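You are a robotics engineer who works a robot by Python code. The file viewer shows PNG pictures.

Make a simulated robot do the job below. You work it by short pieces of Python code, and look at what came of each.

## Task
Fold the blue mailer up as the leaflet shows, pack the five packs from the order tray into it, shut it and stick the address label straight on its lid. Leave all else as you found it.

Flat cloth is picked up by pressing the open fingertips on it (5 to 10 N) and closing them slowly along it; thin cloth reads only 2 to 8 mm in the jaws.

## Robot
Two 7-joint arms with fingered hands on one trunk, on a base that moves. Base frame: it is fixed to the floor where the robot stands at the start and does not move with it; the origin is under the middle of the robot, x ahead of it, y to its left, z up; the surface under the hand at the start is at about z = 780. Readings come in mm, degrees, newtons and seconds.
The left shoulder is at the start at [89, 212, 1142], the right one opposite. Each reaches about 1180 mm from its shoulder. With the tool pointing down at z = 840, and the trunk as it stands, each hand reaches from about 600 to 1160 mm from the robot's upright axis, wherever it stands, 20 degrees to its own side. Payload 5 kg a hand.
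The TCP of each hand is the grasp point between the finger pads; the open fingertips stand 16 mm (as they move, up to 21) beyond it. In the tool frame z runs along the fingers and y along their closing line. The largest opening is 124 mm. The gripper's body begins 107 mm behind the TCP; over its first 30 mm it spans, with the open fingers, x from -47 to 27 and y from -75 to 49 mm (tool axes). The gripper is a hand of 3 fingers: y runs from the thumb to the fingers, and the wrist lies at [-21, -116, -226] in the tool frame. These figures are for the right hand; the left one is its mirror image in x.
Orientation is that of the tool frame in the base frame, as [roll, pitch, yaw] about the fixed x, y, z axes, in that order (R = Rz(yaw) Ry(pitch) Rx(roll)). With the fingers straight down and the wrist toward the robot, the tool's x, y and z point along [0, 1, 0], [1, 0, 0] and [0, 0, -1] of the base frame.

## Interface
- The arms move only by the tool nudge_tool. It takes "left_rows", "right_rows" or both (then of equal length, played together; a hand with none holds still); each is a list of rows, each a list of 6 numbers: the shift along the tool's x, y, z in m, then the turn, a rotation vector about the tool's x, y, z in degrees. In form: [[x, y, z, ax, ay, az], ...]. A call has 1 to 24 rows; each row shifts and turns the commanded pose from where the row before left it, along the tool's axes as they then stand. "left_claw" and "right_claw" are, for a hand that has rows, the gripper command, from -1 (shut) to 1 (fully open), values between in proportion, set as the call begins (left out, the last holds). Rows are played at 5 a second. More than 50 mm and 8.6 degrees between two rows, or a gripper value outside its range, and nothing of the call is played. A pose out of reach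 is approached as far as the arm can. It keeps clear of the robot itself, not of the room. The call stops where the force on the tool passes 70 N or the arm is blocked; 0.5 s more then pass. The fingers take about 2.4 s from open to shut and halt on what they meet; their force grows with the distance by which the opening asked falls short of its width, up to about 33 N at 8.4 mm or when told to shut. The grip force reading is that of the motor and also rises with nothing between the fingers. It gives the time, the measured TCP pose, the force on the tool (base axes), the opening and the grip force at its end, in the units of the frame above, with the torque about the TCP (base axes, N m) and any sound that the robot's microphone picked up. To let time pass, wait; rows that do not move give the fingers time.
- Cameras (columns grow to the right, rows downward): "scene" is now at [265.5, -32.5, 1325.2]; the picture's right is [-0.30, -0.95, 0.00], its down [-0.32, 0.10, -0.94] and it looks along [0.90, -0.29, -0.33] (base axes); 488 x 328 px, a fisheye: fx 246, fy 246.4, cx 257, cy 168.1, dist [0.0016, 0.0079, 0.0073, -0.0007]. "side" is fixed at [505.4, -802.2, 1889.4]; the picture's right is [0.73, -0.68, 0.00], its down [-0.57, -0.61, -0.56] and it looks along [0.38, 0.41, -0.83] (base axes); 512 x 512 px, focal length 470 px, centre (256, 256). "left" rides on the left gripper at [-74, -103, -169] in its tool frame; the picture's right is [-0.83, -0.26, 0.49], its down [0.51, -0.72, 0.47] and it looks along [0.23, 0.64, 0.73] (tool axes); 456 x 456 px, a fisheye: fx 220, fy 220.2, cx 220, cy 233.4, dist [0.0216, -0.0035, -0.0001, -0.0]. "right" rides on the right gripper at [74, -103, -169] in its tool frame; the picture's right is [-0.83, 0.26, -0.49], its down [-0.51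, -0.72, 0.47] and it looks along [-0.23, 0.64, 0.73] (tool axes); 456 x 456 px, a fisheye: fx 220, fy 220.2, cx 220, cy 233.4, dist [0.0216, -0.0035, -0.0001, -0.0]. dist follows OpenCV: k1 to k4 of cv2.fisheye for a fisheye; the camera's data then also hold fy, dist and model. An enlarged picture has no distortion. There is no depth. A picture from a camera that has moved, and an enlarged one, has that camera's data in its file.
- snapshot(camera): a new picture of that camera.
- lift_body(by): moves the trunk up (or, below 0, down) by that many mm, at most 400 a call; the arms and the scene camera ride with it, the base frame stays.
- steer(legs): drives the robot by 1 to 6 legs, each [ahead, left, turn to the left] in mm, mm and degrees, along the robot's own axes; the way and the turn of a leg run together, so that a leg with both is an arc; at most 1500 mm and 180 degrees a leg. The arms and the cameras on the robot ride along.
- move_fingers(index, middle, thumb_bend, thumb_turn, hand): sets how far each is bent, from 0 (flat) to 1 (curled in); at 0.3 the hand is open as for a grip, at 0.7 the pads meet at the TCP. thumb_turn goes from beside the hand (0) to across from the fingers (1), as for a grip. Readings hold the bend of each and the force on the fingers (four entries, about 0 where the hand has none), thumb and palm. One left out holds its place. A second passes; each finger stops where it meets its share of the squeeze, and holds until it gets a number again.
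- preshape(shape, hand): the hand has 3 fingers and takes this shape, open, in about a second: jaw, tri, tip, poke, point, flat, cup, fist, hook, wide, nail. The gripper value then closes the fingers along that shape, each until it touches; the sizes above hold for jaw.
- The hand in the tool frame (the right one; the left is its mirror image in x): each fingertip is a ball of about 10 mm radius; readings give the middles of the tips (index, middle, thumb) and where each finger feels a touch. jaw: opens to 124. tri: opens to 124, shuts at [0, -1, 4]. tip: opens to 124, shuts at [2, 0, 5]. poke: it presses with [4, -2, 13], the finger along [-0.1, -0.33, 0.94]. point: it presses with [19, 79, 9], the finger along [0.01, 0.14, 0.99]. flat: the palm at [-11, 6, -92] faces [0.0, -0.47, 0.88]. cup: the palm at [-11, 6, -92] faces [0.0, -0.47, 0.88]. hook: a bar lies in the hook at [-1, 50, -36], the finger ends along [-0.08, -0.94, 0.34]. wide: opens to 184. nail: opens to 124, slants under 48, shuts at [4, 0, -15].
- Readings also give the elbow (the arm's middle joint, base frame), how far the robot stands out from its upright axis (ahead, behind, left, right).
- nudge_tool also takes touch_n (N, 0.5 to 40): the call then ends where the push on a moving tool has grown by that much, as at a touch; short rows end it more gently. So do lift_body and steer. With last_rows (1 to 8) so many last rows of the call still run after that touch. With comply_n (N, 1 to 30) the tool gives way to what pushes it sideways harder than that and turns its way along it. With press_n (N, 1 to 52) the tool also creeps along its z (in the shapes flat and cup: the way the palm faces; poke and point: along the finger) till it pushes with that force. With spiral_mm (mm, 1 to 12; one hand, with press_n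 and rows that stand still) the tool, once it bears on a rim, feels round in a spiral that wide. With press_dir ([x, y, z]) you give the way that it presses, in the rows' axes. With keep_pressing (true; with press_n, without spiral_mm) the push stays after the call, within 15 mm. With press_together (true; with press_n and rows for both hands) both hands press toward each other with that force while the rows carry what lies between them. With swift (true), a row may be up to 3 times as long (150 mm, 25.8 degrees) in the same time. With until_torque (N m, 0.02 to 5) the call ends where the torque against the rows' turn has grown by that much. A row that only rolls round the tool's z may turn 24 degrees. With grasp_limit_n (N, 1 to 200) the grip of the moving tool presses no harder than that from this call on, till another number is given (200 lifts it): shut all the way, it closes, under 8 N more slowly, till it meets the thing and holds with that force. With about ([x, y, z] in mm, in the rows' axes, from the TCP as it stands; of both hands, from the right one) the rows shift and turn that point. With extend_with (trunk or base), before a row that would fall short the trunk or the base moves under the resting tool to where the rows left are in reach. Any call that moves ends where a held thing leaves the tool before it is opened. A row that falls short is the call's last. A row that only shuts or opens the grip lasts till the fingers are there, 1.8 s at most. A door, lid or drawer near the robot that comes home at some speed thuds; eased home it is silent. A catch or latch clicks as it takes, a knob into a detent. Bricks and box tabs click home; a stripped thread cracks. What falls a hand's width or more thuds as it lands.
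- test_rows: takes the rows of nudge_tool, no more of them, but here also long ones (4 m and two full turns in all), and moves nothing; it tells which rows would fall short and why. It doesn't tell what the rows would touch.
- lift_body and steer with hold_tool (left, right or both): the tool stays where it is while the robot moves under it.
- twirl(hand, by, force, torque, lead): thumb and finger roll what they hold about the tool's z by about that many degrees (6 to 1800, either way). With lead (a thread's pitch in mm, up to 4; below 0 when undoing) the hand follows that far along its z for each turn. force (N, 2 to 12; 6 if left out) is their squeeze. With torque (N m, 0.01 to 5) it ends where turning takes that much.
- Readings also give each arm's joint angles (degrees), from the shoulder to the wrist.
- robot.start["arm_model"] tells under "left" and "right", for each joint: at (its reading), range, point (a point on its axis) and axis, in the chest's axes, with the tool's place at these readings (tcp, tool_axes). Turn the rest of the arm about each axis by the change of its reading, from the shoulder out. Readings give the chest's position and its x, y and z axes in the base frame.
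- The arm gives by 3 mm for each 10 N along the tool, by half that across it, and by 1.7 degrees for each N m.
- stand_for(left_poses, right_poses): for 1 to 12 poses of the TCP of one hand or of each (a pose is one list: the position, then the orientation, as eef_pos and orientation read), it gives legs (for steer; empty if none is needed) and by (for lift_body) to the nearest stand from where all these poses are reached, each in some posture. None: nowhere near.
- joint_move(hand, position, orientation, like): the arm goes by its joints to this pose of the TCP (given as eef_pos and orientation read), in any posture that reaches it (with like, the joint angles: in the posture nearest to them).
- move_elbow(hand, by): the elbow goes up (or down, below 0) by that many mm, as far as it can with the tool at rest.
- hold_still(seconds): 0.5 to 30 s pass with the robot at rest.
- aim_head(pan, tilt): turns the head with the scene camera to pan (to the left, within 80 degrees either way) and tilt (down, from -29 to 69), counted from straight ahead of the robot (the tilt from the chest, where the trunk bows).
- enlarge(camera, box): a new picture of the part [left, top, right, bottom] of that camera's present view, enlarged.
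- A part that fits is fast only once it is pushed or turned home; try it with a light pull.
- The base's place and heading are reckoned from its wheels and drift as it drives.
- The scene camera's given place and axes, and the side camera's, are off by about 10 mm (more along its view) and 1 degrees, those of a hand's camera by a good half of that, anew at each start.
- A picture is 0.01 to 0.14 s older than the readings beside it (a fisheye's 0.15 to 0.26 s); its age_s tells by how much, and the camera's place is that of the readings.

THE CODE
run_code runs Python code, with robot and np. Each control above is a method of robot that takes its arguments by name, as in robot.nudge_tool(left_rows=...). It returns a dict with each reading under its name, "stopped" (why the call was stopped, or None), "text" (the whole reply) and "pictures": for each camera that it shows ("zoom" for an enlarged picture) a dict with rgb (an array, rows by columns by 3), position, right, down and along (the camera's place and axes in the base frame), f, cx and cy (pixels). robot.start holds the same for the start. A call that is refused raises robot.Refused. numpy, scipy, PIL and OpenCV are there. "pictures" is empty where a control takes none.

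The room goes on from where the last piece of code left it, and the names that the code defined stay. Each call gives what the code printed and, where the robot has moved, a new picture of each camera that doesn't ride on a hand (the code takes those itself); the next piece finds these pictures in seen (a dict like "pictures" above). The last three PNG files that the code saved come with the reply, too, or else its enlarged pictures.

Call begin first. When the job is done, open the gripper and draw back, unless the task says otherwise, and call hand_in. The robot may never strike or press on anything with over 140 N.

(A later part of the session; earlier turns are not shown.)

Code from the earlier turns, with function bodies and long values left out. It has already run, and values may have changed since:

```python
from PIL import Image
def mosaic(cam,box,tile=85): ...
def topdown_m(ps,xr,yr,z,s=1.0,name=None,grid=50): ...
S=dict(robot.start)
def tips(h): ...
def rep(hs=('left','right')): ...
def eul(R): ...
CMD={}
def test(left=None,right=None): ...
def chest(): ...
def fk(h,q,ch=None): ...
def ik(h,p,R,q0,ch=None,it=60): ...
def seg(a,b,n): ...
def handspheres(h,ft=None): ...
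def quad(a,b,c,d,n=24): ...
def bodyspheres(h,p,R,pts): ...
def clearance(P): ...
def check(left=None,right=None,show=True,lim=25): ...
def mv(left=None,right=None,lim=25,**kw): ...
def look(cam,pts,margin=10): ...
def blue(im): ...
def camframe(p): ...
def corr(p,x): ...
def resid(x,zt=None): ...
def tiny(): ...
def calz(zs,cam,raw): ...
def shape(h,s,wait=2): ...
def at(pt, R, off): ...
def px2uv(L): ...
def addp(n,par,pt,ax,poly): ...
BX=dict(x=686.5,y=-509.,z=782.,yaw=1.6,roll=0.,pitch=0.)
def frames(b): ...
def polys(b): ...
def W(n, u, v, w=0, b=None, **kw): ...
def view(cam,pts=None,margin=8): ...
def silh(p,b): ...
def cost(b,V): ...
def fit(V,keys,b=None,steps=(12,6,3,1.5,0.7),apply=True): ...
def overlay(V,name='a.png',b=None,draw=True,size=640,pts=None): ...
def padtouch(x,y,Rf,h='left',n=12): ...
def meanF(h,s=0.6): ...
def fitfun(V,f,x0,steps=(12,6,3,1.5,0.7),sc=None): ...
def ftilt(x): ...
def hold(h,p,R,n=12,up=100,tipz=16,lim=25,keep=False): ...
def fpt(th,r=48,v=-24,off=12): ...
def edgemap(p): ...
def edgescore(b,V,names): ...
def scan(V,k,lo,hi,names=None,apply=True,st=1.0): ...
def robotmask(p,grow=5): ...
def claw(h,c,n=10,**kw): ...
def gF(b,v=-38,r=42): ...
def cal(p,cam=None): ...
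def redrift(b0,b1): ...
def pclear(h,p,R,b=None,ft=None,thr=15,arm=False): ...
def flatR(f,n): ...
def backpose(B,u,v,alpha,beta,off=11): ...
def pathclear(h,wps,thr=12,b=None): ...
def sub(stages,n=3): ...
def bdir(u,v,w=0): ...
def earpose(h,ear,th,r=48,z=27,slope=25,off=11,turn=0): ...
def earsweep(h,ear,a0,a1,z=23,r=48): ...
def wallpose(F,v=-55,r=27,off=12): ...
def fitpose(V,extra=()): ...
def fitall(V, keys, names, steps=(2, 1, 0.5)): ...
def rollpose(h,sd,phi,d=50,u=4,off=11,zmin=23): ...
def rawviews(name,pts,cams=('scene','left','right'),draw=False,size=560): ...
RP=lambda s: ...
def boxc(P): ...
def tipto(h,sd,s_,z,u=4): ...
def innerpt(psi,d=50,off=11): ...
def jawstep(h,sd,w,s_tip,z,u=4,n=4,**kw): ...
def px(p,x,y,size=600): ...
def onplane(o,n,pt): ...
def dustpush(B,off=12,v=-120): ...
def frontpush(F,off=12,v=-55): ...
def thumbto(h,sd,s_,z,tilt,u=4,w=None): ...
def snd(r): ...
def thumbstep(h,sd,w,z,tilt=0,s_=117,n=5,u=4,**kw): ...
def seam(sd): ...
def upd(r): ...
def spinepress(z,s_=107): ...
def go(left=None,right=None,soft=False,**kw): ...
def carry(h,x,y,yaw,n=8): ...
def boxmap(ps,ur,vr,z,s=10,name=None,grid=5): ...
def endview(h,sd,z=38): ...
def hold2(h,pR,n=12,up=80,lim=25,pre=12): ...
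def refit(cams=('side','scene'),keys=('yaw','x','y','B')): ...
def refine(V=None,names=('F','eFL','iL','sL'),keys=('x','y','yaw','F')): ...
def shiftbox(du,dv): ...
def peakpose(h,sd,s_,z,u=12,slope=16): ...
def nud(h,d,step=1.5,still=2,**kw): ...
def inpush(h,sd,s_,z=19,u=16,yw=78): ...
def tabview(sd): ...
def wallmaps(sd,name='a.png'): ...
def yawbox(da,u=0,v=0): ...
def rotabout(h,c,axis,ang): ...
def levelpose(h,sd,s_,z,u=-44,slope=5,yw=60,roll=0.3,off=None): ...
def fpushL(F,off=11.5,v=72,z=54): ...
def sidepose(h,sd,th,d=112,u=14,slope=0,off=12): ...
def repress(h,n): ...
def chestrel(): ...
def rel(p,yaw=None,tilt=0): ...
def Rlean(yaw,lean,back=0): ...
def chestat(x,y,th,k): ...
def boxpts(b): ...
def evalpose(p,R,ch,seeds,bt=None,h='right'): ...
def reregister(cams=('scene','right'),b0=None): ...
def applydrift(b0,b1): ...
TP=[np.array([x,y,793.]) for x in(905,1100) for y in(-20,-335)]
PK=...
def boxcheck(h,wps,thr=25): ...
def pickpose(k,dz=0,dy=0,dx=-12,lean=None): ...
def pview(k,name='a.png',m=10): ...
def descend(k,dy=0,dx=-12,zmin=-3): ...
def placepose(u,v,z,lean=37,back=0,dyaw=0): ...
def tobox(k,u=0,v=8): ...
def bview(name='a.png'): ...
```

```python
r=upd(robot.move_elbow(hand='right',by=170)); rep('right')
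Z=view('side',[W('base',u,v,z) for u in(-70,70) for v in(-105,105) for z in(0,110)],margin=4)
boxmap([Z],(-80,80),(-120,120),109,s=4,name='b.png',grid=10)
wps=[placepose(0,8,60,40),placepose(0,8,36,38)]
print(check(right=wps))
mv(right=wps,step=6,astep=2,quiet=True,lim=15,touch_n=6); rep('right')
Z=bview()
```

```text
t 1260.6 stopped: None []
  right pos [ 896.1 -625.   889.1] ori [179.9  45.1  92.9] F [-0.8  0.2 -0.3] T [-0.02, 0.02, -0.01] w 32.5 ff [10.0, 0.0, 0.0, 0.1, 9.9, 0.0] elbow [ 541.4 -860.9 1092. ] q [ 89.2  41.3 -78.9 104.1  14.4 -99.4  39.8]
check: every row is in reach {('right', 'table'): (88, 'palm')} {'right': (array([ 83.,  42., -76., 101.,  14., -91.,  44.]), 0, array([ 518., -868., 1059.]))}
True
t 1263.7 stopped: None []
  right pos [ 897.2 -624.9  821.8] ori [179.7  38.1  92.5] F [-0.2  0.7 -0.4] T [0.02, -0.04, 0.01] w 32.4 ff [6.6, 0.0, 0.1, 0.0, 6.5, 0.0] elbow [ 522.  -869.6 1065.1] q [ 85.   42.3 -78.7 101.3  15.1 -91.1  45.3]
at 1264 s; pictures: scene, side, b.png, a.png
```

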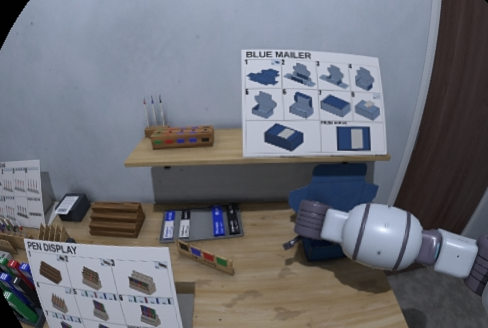

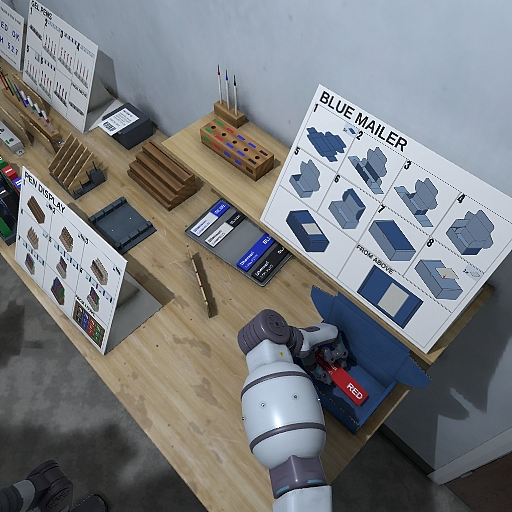

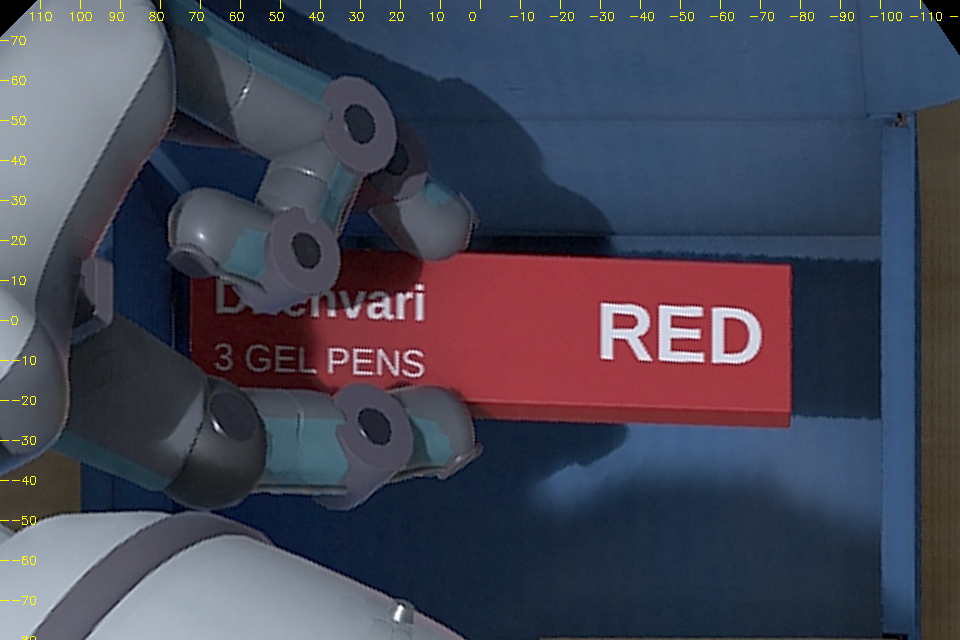

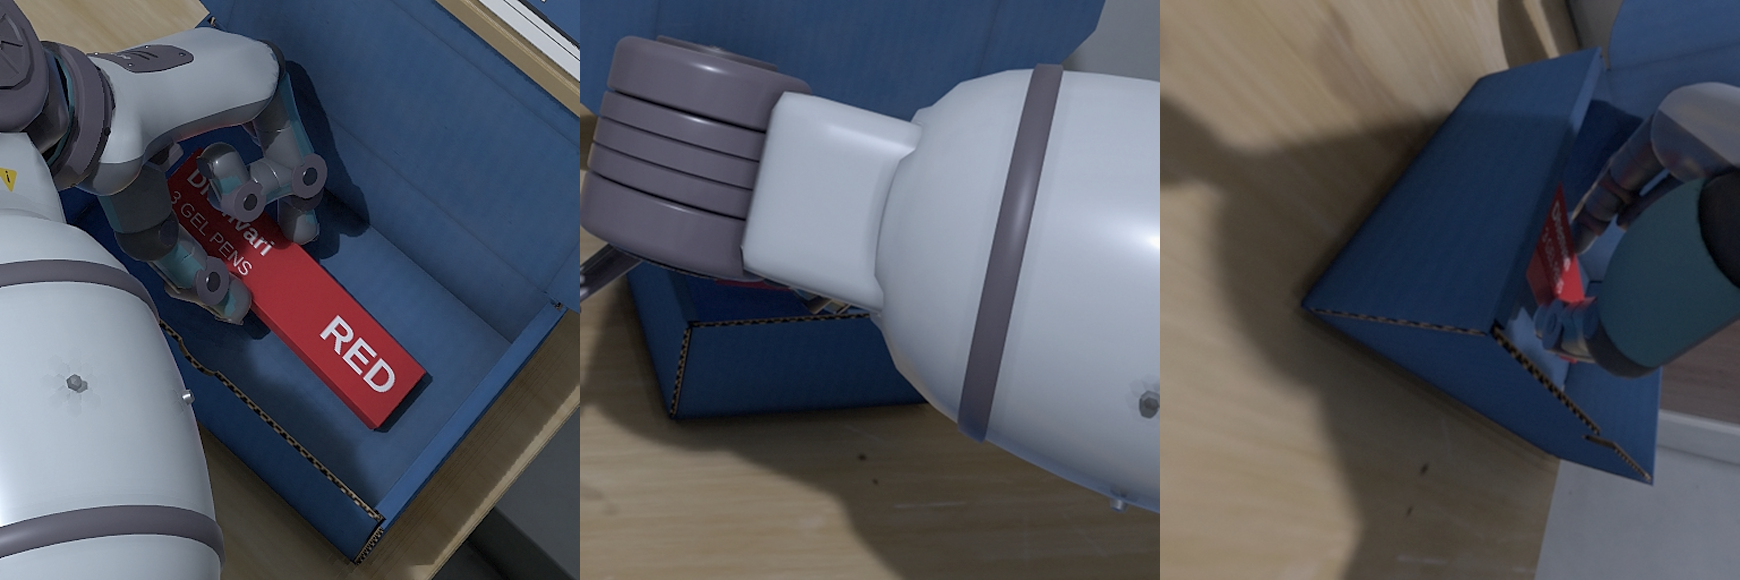

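```python
def setdown(z0,zmin,u=3,v=9,lean=40,w=46):
    for z in np.arange(z0,zmin-0.1,-3):
        r=go(right=placepose(u,v,z,lean),step=3,astep=1,still=2,quiet=True,soft=True)
        F=np.array(S['right_mean force']); print(z,F.round(1),S['right_finger forces'],r['stopped'])
        if F[2]>1.6 or r['stopped']: break
    return z
def letgo(z,u=3,v=9,lean=40,w=46):
    claw('right',-1+2*w/124,n=7,grasp_limit_n=200)
    go(right=[placepose(u,v+4,z+25,lean),placepose(u-3,v+10,100,lean)],step=8,quiet=True)
    mv(right=[placepose(-40,70,125,42,dyaw=15),(np.array([820,-440,905.]),Rlean(55,42))],step=20,quiet=True)
z=setdown(27,12); print(pclear('right',*CMD['right'],thr=15))
Z=bview('b.png')
letgo(z)
Z=bview(); rep('right')
```

```text
27.0 [-0.1 -0.3 -0.5] [6.5, 0.1, 0.1, 0.1, 6.6, 0.0] None
24.0 [-0.2 -0.1 -0.2] [6.8, 0.1, 0.0, 0.0, 6.6, 0.0] None
21.0 [ 0.  -0.1 -0.2] [6.6, 0.0, 0.1, 0.0, 6.6, 0.0] None
18.0 [0.1 0.4 0.2] [6.7, 0.0, 0.0, 0.1, 6.6, 0.0] None
15.0 [-0.2  0.7 -0. ] [6.7, 0.0, 0.0, 0.0, 6.6, 0.0] None
12.0 [-0.  -0.1  2.6] [14.4, 0.0, 0.1, 0.1, 13.0, 0.0] None
{'base:index': 0, 'base:thumb': 1, 'B:index': 12, 'B:palm': 13, 'lid:index': 11, 'lid:palm': 12, 'lid:middle': 11, 'dL:palm': 15, 'eBL:palm': 6, 'eFL:thumb': 11, 'sL:thumb': 6, 'sL:palm': 5, 'pL:index': 13, 'pL:thumb': 3, 'pL:palm': 1, 'iL:index': 13, 'iL:thumb': 3, 'iL:palm': 1}
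right claw -0.25806451612903225 w 44.3 grip 0.3 [[1.3, 32.1, 4.7], [-12.0, -5.0, -62.4], [0.7, -30.1, 2.4]] [1.3, 0.0, 0.0, 0.0, 0.1, 0.1] None
t 1277.1 stopped: None []
  right pos [ 819.5 -439.2  905.4] ori [-179.9   42.2  145. ] F [ 1.  -0.8 -0.6] T [-0.03, 0.05, 0.04] w 45.5 ff [0.1, 0.0, 0.0, 0.0, 0.0, 0.0] elbow [ 529.6 -886.1 1108. ] q [ 91.6  44.8 -85.1 123.5  17.5 -70.5  19.7]
at 1277 s; pictures: scene, side, b.png, a.png
```

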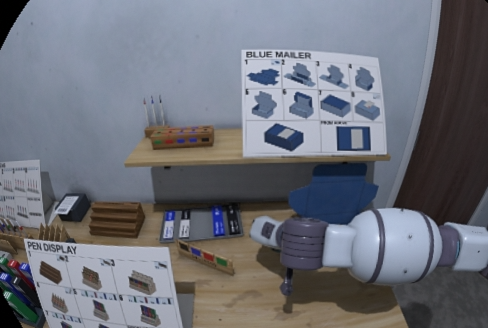

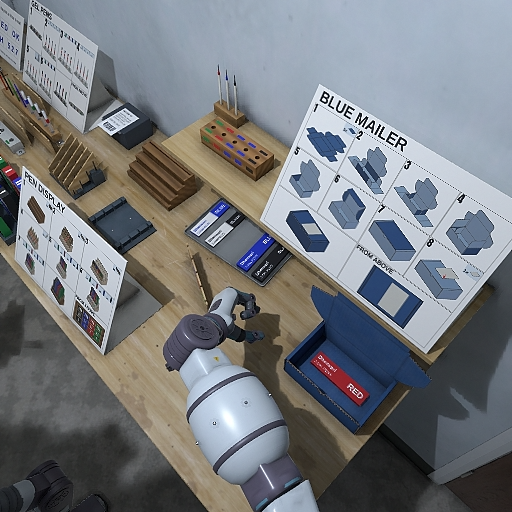

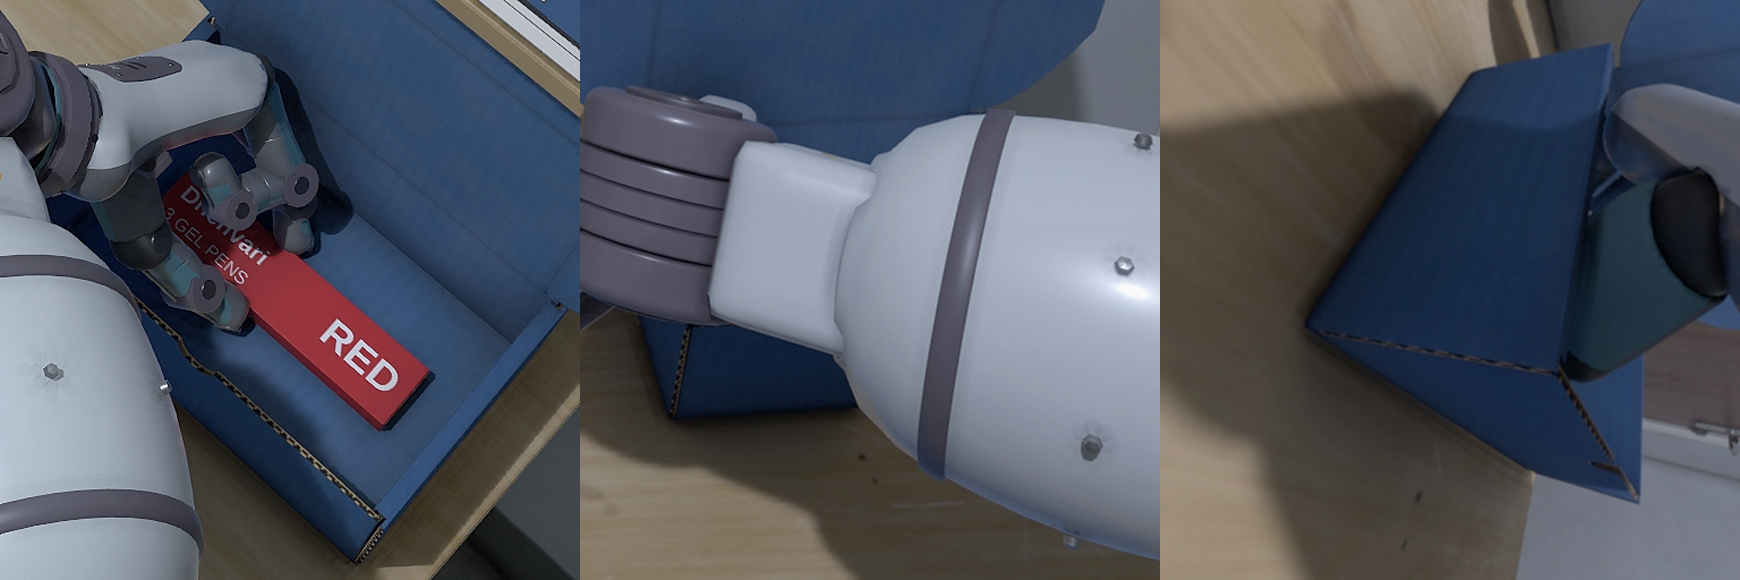

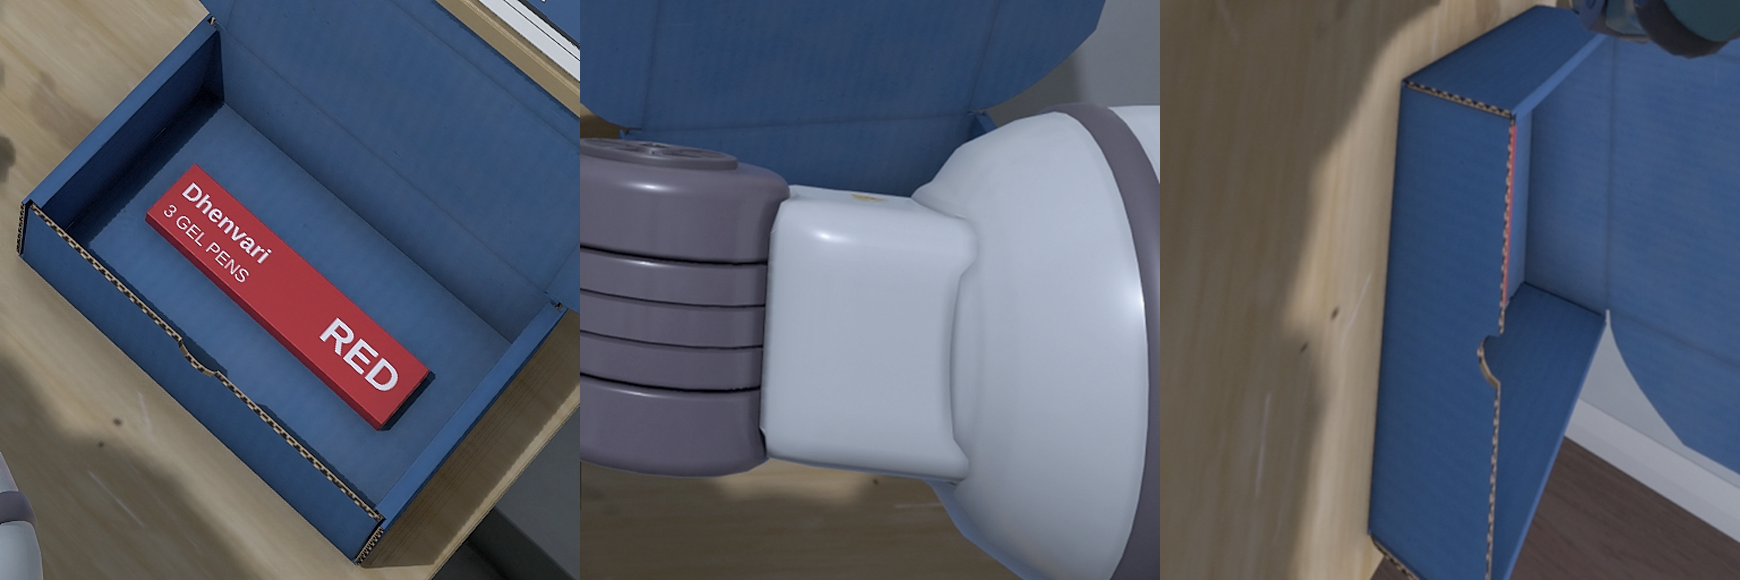

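```python
def traymap(z=796,name='a.png'):
    Zs=view('scene',TP,margin=3); ps=[cal(dict(p,cam='side')) for p in mosaic('side',[180,185,300,295],tile=65)]
    Image.fromarray(np.hstack([topdown_m(q,(890,1110),(-350,-10),z,s=2.5,grid=20) for q in([Zs],ps)])).save(name)
traymap()
Z=view('side',[W('base',u,v,z) for u in(-70,70) for v in(-105,105) for z in(0,70)],margin=4)
boxmap([Z],(-80,80),(-120,120),13,s=4,name='b.png',grid=10); tiny()
```

```text
at 1277 s; pictures: a.png, b.png, t.png
```

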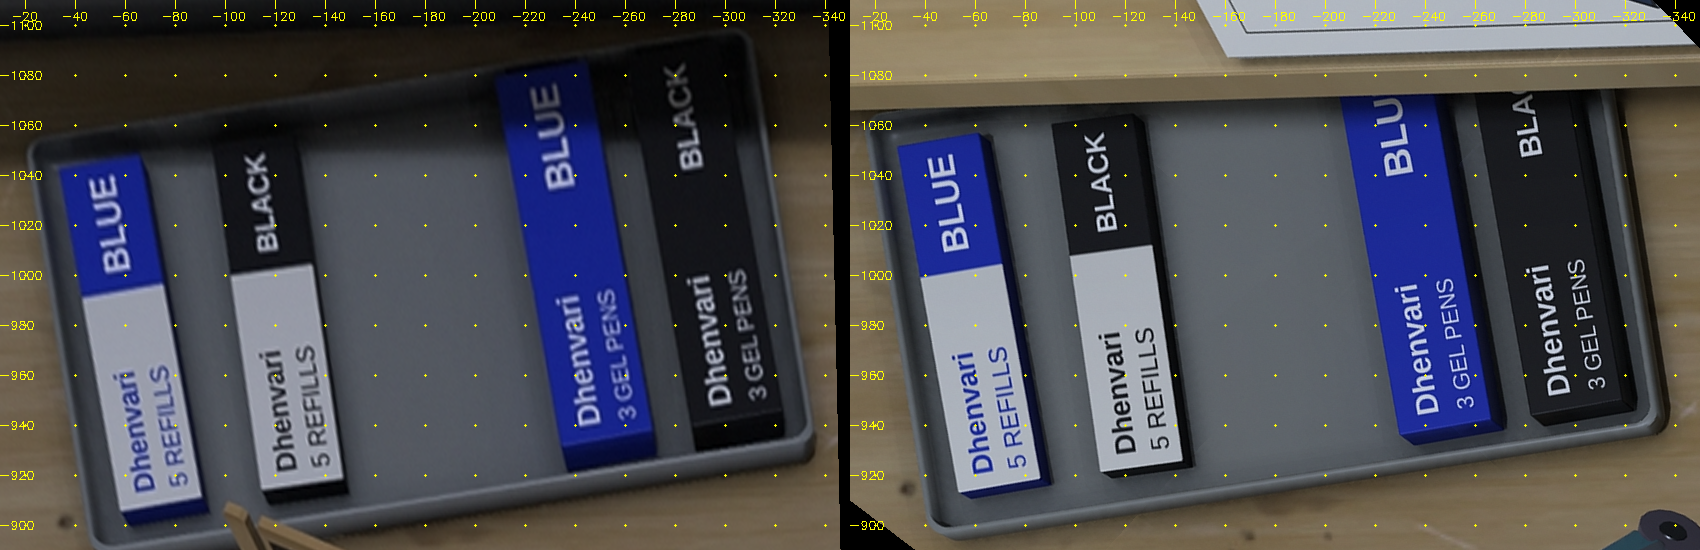

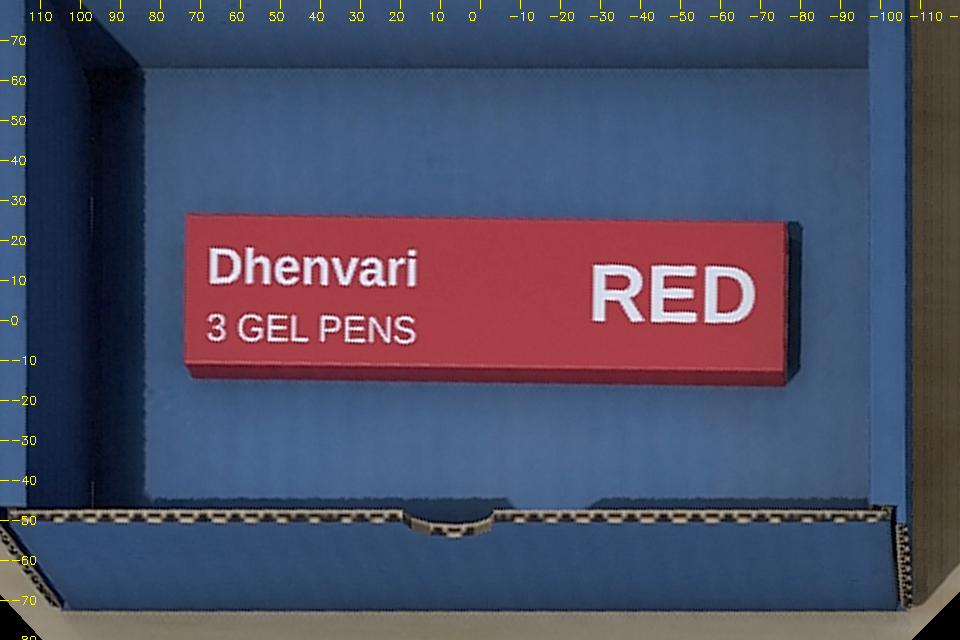

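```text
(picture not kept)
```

```python
PK['blu']=(1010.5,-239,10.5,37,11.5)
def topick(k,dy,dz=22,w=50):
    p,R=pickpose(k,dz=dz,dy=dy); ln=45 if PK[k][4]>9 else 40
    wps=[(np.array([880,min(p[1]-40,-300),890]),Rlean(90,ln)),(p+[-45,0,40],R),(p,R)]
    mv(right=wps,step=18,astep=5,quiet=True,lim=14,right_claw=-1+2*w/124,grasp_limit_n=200)
def slidein(k,steps,dx=-12):
    for dy,dz in steps:
        r=go(right=pickpose(k,dz=dz,dy=dy,dx=dx),step=2.5,still=2,quiet=True)
        ff=S['right_finger forces']; F=np.array(S['right_mean force']); print(dy,dz,F.round(1),ff,tips('right')[[0,2]].round(0).tolist(),S['right_touch'])
        if F[2]>1.5 or max(ff)>2.5: break
topick('blu',8)
slidein('blu',[(8,13),(9,9),(13,6),(17,4),(17,2),(17,0.5),(17,-1)])
Z=pview('blu'); rep('right')
```

```text
8 13 [-1.  -0.1  3. ] [0.0, 0.1, 0.0, 0.1, 2.5, 0.1] [[992.0, -199.0, 805.0], [1005.0, -269.0, 808.0]] [None, None, [3.2, -41.6, 16.1]]
t 1282.7 stopped: None []
  right pos [ 995.1 -234.   809. ] ori [-179.8   45.2 -169.2] F [-0.2  0.3  1.6] T [-0.07, -0.06, 0.01] w 52.0 ff [0.0, 0.1, 0.0, 0.1, 2.5, 0.1] elbow [ 651.5 -692.4 1195.4] q [ 111.    18.6 -117.2   77.1   65.6   -6.1  -31.3]
at 1283 s; pictures: scene, side, a.png
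```

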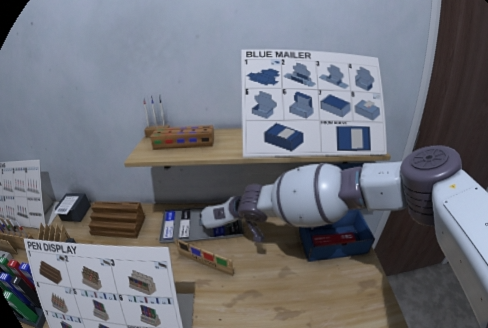

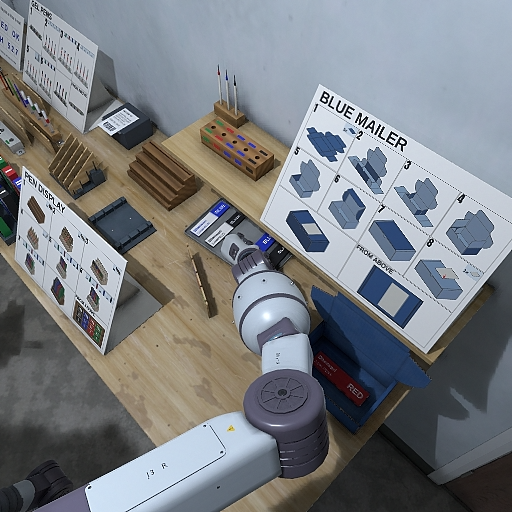

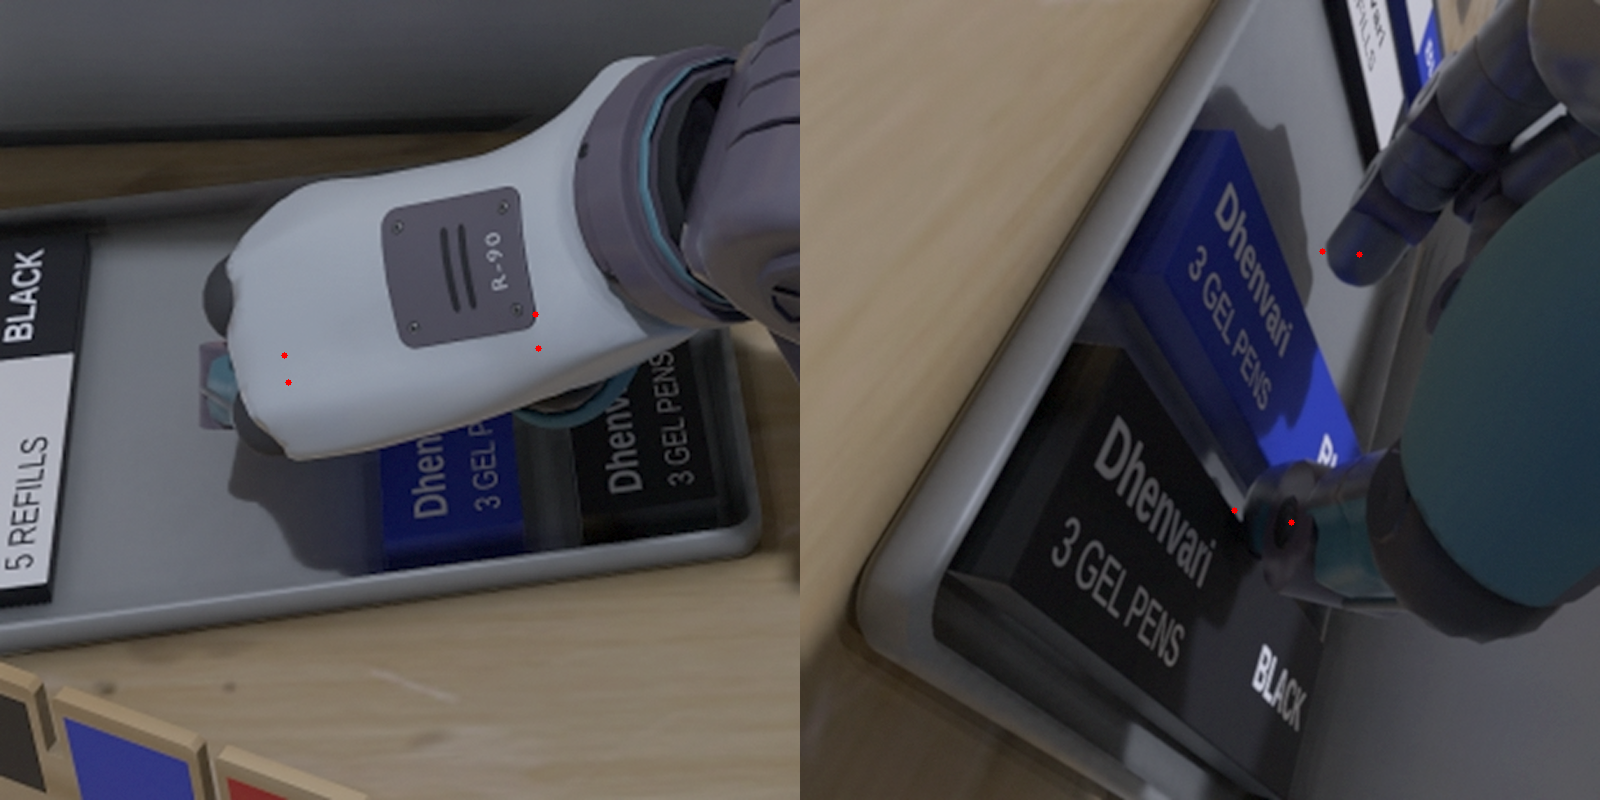

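```python
go(right=pickpose('blu',dz=16,dy=11),step=2,quiet=True)
slidein('blu',[(13,13),(15,9),(18,6),(21,4),(21,2),(21,0.5),(21,-1)])
Z=pview('blu')
```

```text
13 13 [0.1 0.5 0. ] [0.1, 0.0, 0.0, 0.0, 0.0, 0.1] [[991.0, -193.0, 806.0], [1002.0, -263.0, 806.0]] None
15 9 [0.4 0.2 0.6] [0.0, 0.1, 0.1, 0.0, 0.9, 0.0] [[990.0, -191.0, 803.0], [1002.0, -262.0, 804.0]] [None, None, [5.5, -36.1, 9.2]]
18 6 [-0.1 -0.1 -0.1] [0.0, 0.0, 0.0, 0.0, 0.1, 0.0] [[989.0, -187.0, 799.0], [1001.0, -258.0, 800.0]] None
21 4 [-0.1 -0.1  0.2] [0.1, 0.0, 0.0, 0.0, 0.1, 0.0] [[989.0, -185.0, 796.0], [1001.0, -255.0, 798.0]] None
21 2 [-0.1 -0.2  1. ] [0.5, 0.0, 0.1, 0.0, 0.9, 0.0] [[988.0, -185.0, 795.0], [1000.0, -255.0, 796.0]] [[4.3, 38.5, 15.3], None, [3.5, -39.0, 14.6]]
21 0.5 [0.1 0.3 3.1] [1.7, 0.0, 0.0, 0.1, 1.9, 0.1] [[988.0, -185.0, 795.0], [1001.0, -255.0, 796.0]] [[4.9, 37.7, 15.8], None, [3.6, -40.3, 15.2]]
at 1289 s; pictures: scene, side, a.png
```

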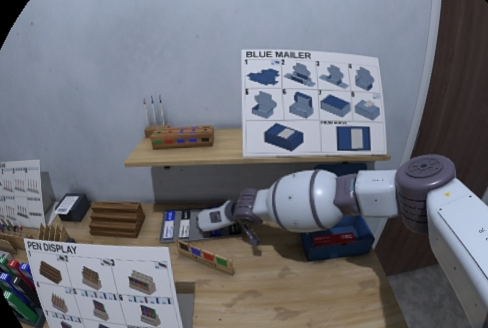

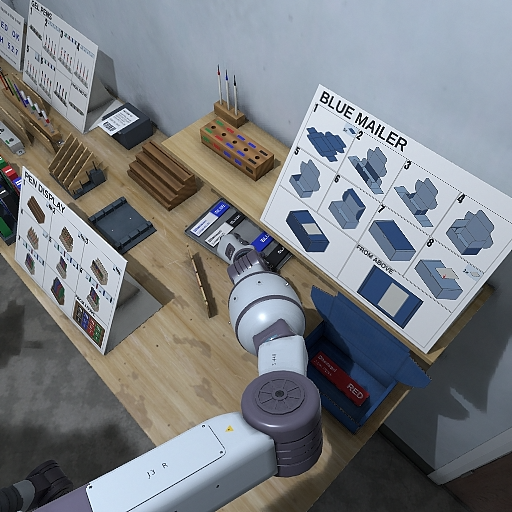

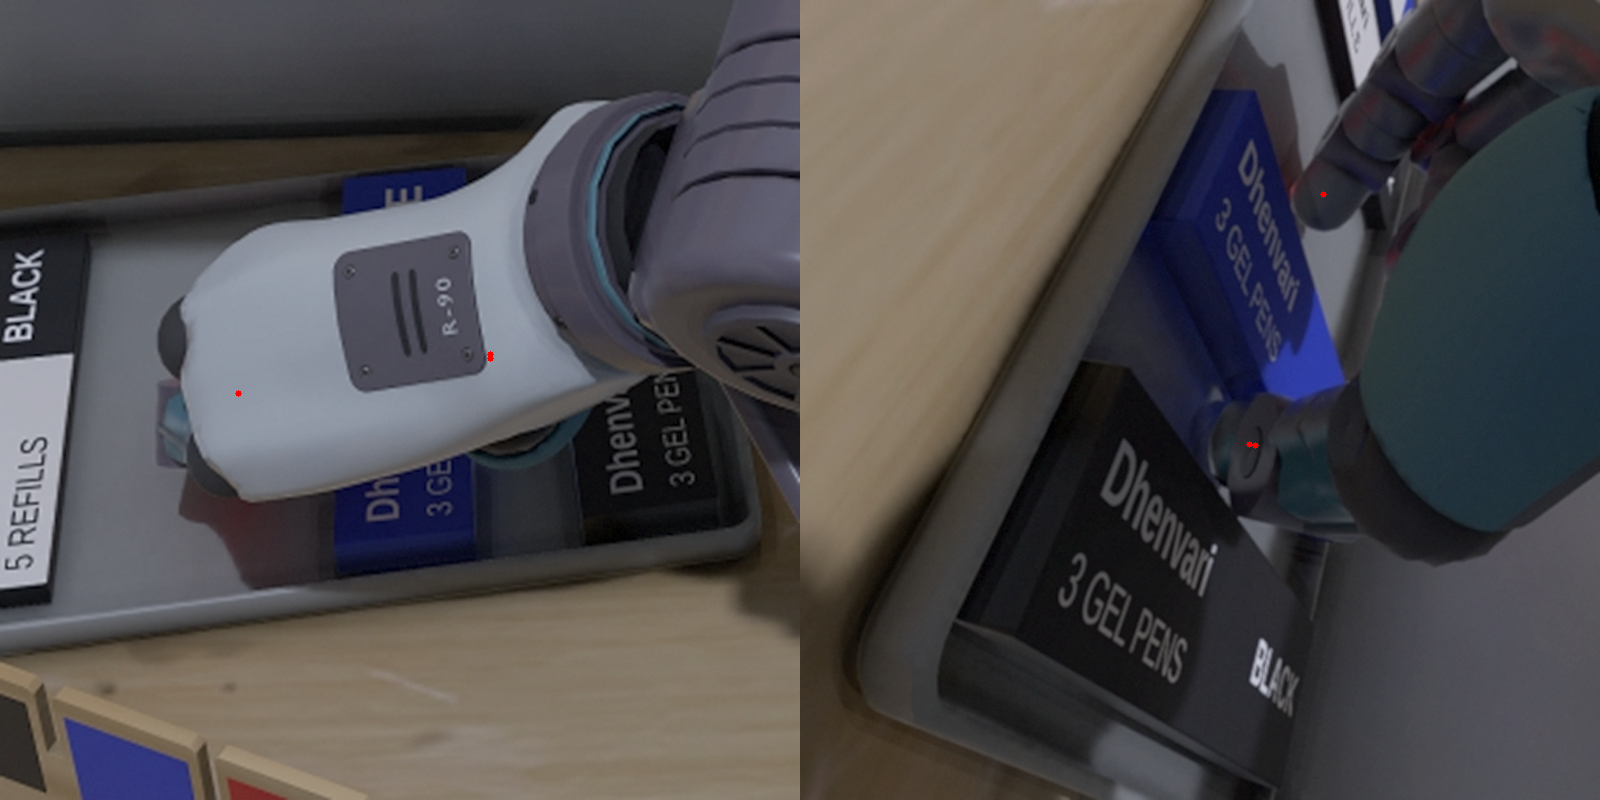

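```python
go(right=pickpose('blu',dz=2,dy=21),step=2,quiet=True)
claw('right',-1,n=12,grasp_limit_n=16); print(S['right_touch'],meanF('right'))
go(right=(CMD['right'][0]+[0,0,18],None),step=3,quiet=True); print(S['right_width'],S['right_finger forces'],meanF('right'),S['right_touch'])
Z=pview('blu','b.png')
assert S['right_width']>25
x,y,yw,w,t=PK['blu']; PK['blu']=(x-4,y+21,yw,w,t)
tobox('blu',u=4); rep('right')
def heldmap(z=109,name='a.png'):
    Z=view('side',[W('base',u,v,z) for u in(-70,70) for v in(-105,105) for z in(0,110)],margin=4)
    boxmap([Z],(-80,80),(-120,120),z,s=4,name=name,grid=10)
heldmap()
```

```text
right claw -1 w 31.8 grip 15.6 [[1.1, 23.8, 4.7], [-12.1, -3.3, -71.6], [0.2, -28.4, 2.5]] [16.8, 0.0, 0.1, 0.1, 14.0, 0.1] None
[[2.1, 18.9, 6.9], None, [0.7, -19.3, 3.9]] [-0.2  1.3  3.3]
34.2 [7.1, 0.0, 0.0, 0.0, 7.2, 0.0] [-0.4  0.5  0. ] [[2.1, 16.7, 4.9], None, [0.4, -21.4, 4.0]]
{'palm': 10, 'index': 9, 'middle': 9}
t 1302.8 stopped: None []
  right pos [ 901.8 -625.7  889.7] ori [-179.8   45.    93. ] F [-0.9 -0.1  0. ] T [-0.01, 0.02, 0.01] w 31.6 ff [7.1, 0.0, 0.0, 0.0, 7.1, 0.0] elbow [ 537.  -859.5 1079.4] q [ 87.5  40.8 -76.  103.4  13.3 -99.5  37.7]
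at 1303 s; pictures: scene, side, b.png, a.png
```

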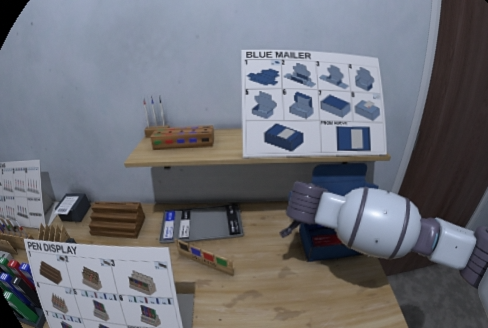

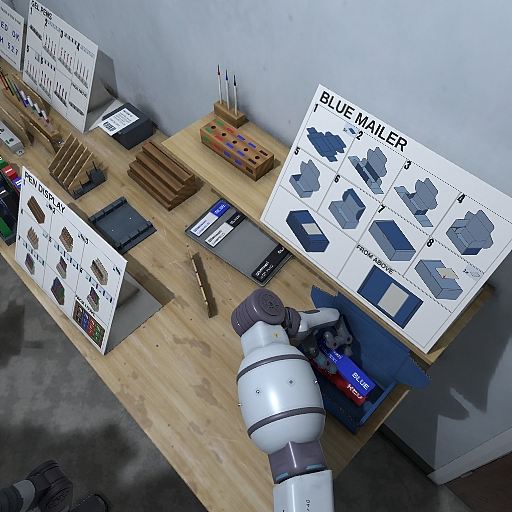

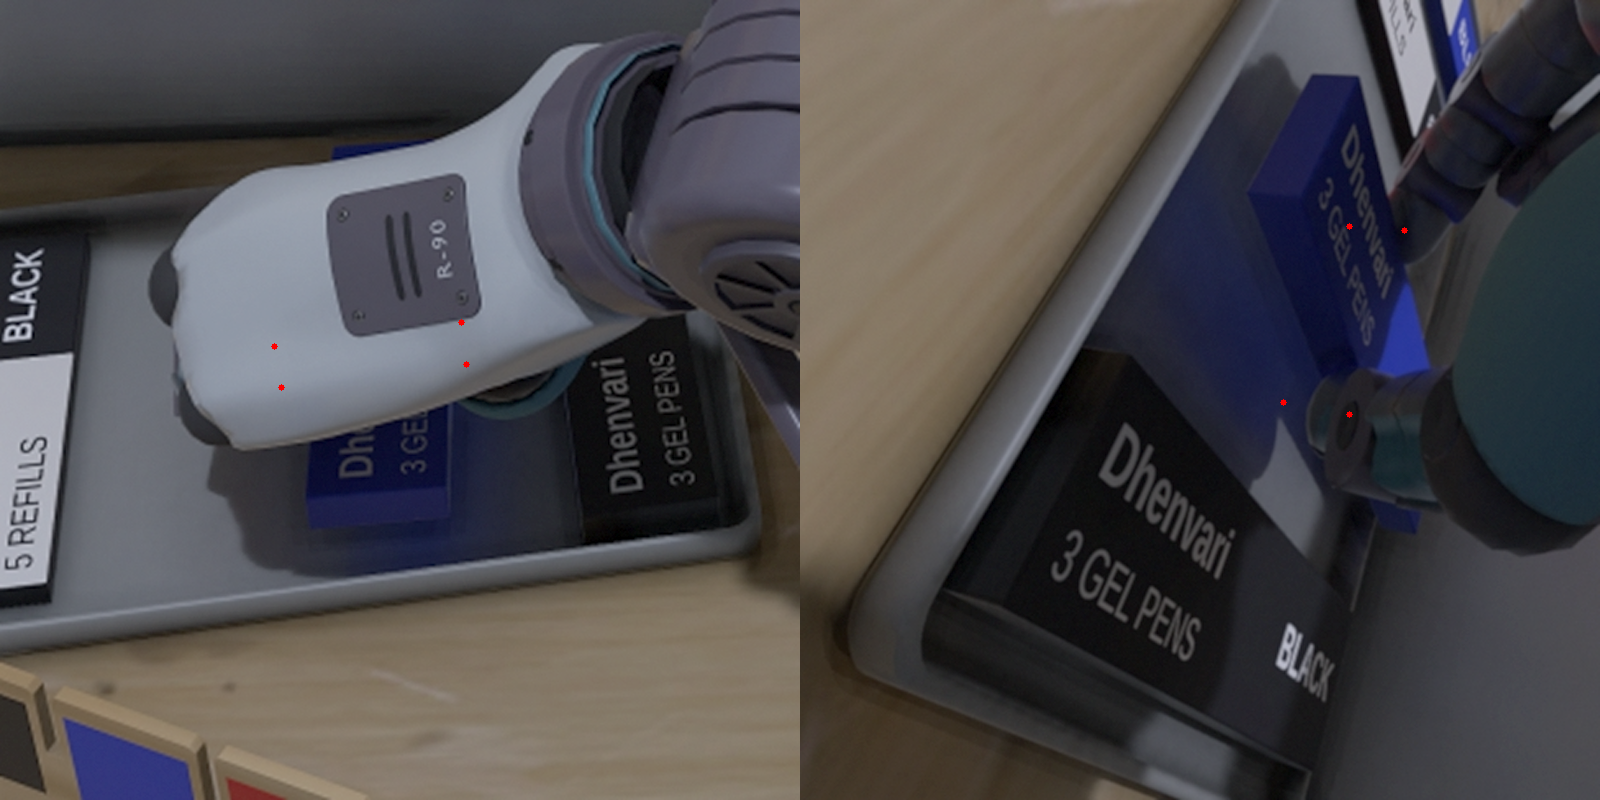

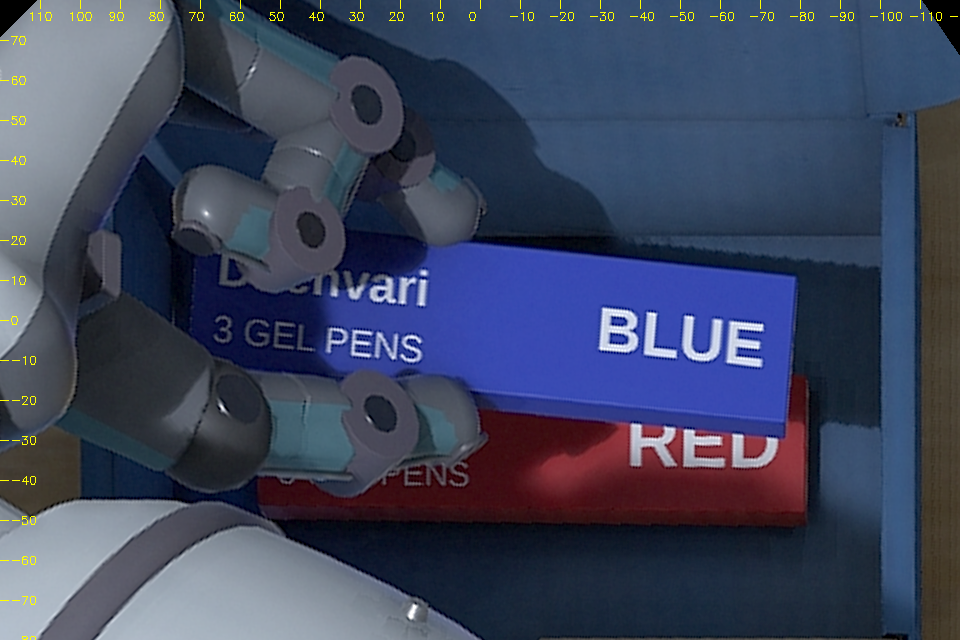

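```python
def setdown(z0,zmin,u=3,v=9,lean=42,dyaw=0):
    mv(right=[placepose(u,v,z0+14,lean,dyaw=dyaw)],step=8,astep=2,quiet=True,lim=15)
    for z in np.arange(z0,zmin-0.1,-2):
        r=go(right=placepose(u,v,z,lean,dyaw=dyaw),step=4,astep=1,still=2,quiet=True,soft=True)
        F=np.array(S['right_mean force']); print(z,F.round(1),S['right_finger forces'],r['stopped'])
        if F[2]>1.0 or r['stopped']: break
    return z
def letgo(z,u=3,v=9,lean=42,w=48,dyaw=0):
    claw('right',-1+2*w/124,n=7,grasp_limit_n=200)
    go(right=[placepose(u,v+4,z+22,lean,dyaw=dyaw),placepose(u-4,v+10,104,lean)],step=8,quiet=True)
    mv(right=[placepose(-40,70,125,42,dyaw=15),(np.array([820,-440,905.]),Rlean(55,42))],step=20,quiet=True)
z=setdown(29,22,dyaw=4.5,lean=43); letgo(z,dyaw=4.5,lean=43)
heldmap(25,'b.png'); traymap()
```

```text
29.0 [-0.2  0.1 -0.2] [7.2, 0.0, 0.1, 0.1, 7.1, 0.0] None
27.0 [0.5 0.3 0.3] [7.1, 0.2, 0.1, 0.1, 7.1, 0.0] None
25.0 [ 1.2 -0.3  2.7] [13.8, 0.0, 0.0, 0.1, 13.2, 0.0] None
right claw -0.22580645161290325 w 48.4 grip 0.0 [[0.9, 34.0, 5.5], [-13.1, -4.6, -56.9], [0.2, -35.0, 2.7]] [0.0, 0.1, 0.0, 0.1, 0.1, 0.0] None
at 1316 s; pictures: scene, side, b.png, a.png
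```

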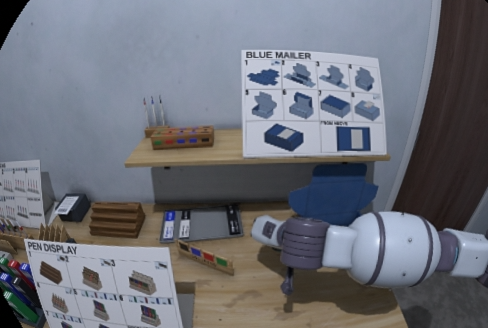

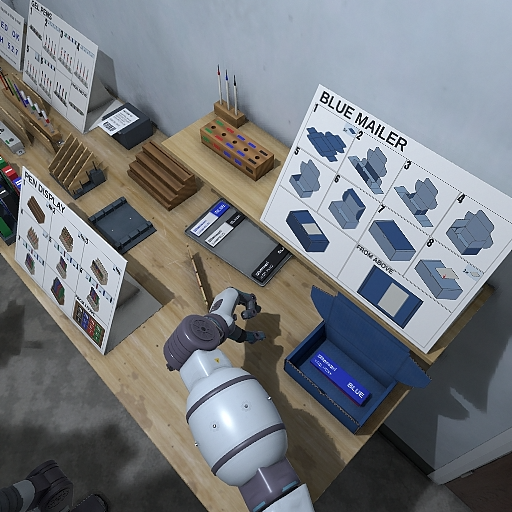

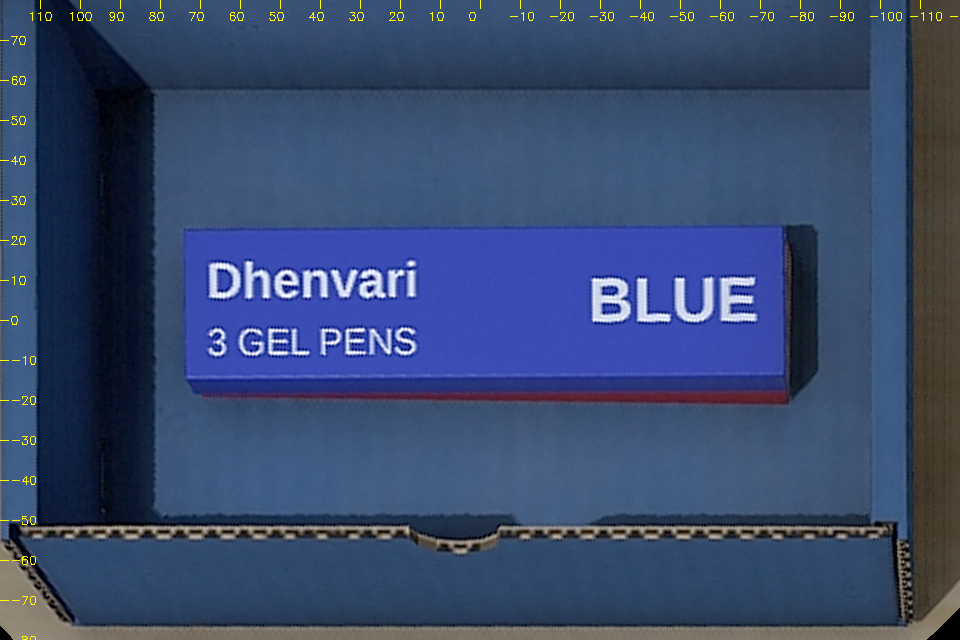

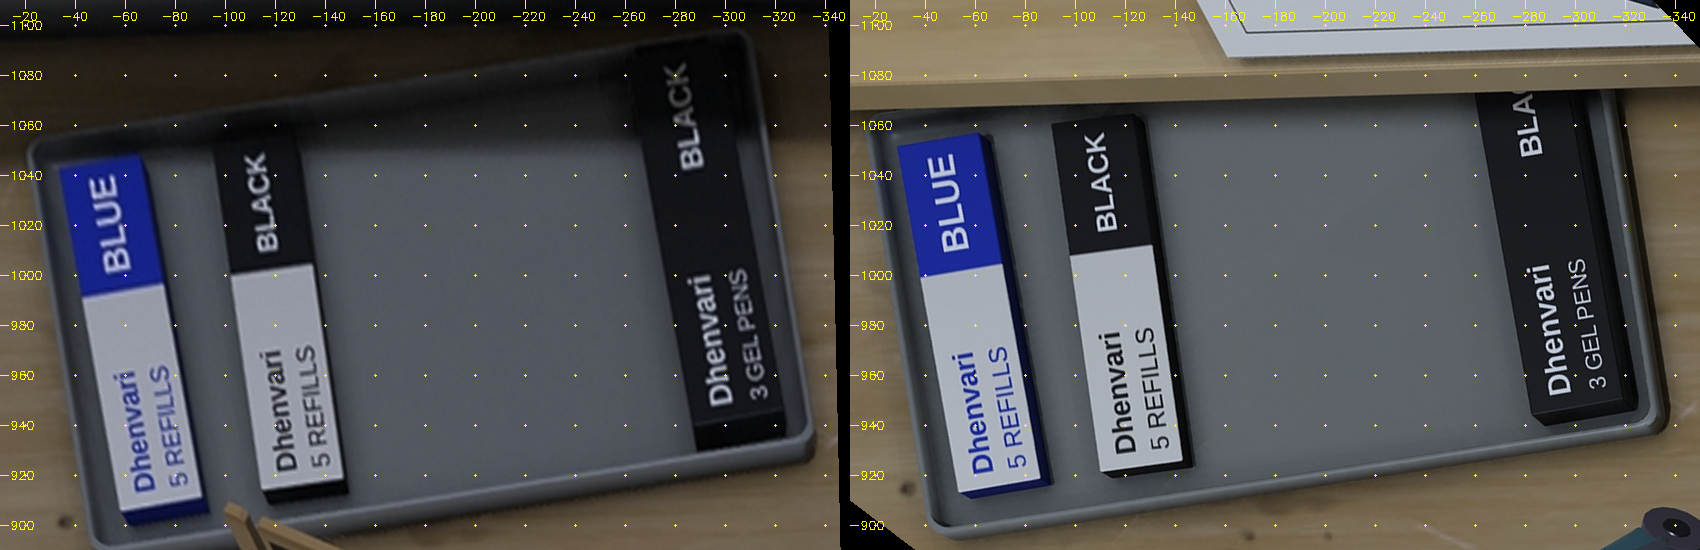

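```python
PK['blk']=(1018,-291,9.0,37,11.5)
topick('blk',9.5)
slidein('blk',[(9.5,15),(9.5,12),(12,10.5),(16,9),(20,7),(24,5),(27,3),(27,1.5)],dx=-4)
Z=pview('blk'); rep('right')
```

```text
9.5 15 [-0.  -0.1 -0.2] [0.1, 0.0, 0.0, 0.0, 0.0, 0.0] [[1008.0, -248.0, 807.0], [1017.0, -317.0, 809.0]] None
9.5 12 [-0.2  0.1  0.2] [0.1, 0.0, 0.0, 0.0, 0.0, 0.0] [[1008.0, -248.0, 803.0], [1018.0, -317.0, 806.0]] None
12 10.5 [ 0.2 -0.3 -0.5] [0.0, 0.0, 0.1, 0.0, 0.1, 0.1] [[1008.0, -247.0, 803.0], [1017.0, -316.0, 805.0]] None
16 9 [-0.3 -0.4  0.3] [0.0, 0.1, 0.1, 0.0, 0.8, 0.0] [[1007.0, -244.0, 801.0], [1017.0, -313.0, 804.0]] [None, None, [4.0, -39.0, 15.9]]
20 7 [-0.3 -1.   2.1] [0.0, 0.1, 0.0, 0.1, 2.2, 0.0] [[1006.0, -241.0, 798.0], [1018.0, -311.0, 801.0]] [None, None, [5.2, -37.6, 12.1]]
t 1324.9 stopped: None []
  right pos [1008.  -274.6  802.6] ori [-179.9   45.1 -170.9] F [-0.4 -0.7  1.6] T [-0.07, 0.0, -0.04] w 49.5 ff [0.0, 0.1, 0.0, 0.1, 2.2, 0.0] elbow [ 647.8 -709.  1204.7] q [ 111.2   20.7 -119.    76.2   73.5   -3.9  -38.7]
at 1325 s; pictures: scene, side, a.png
```

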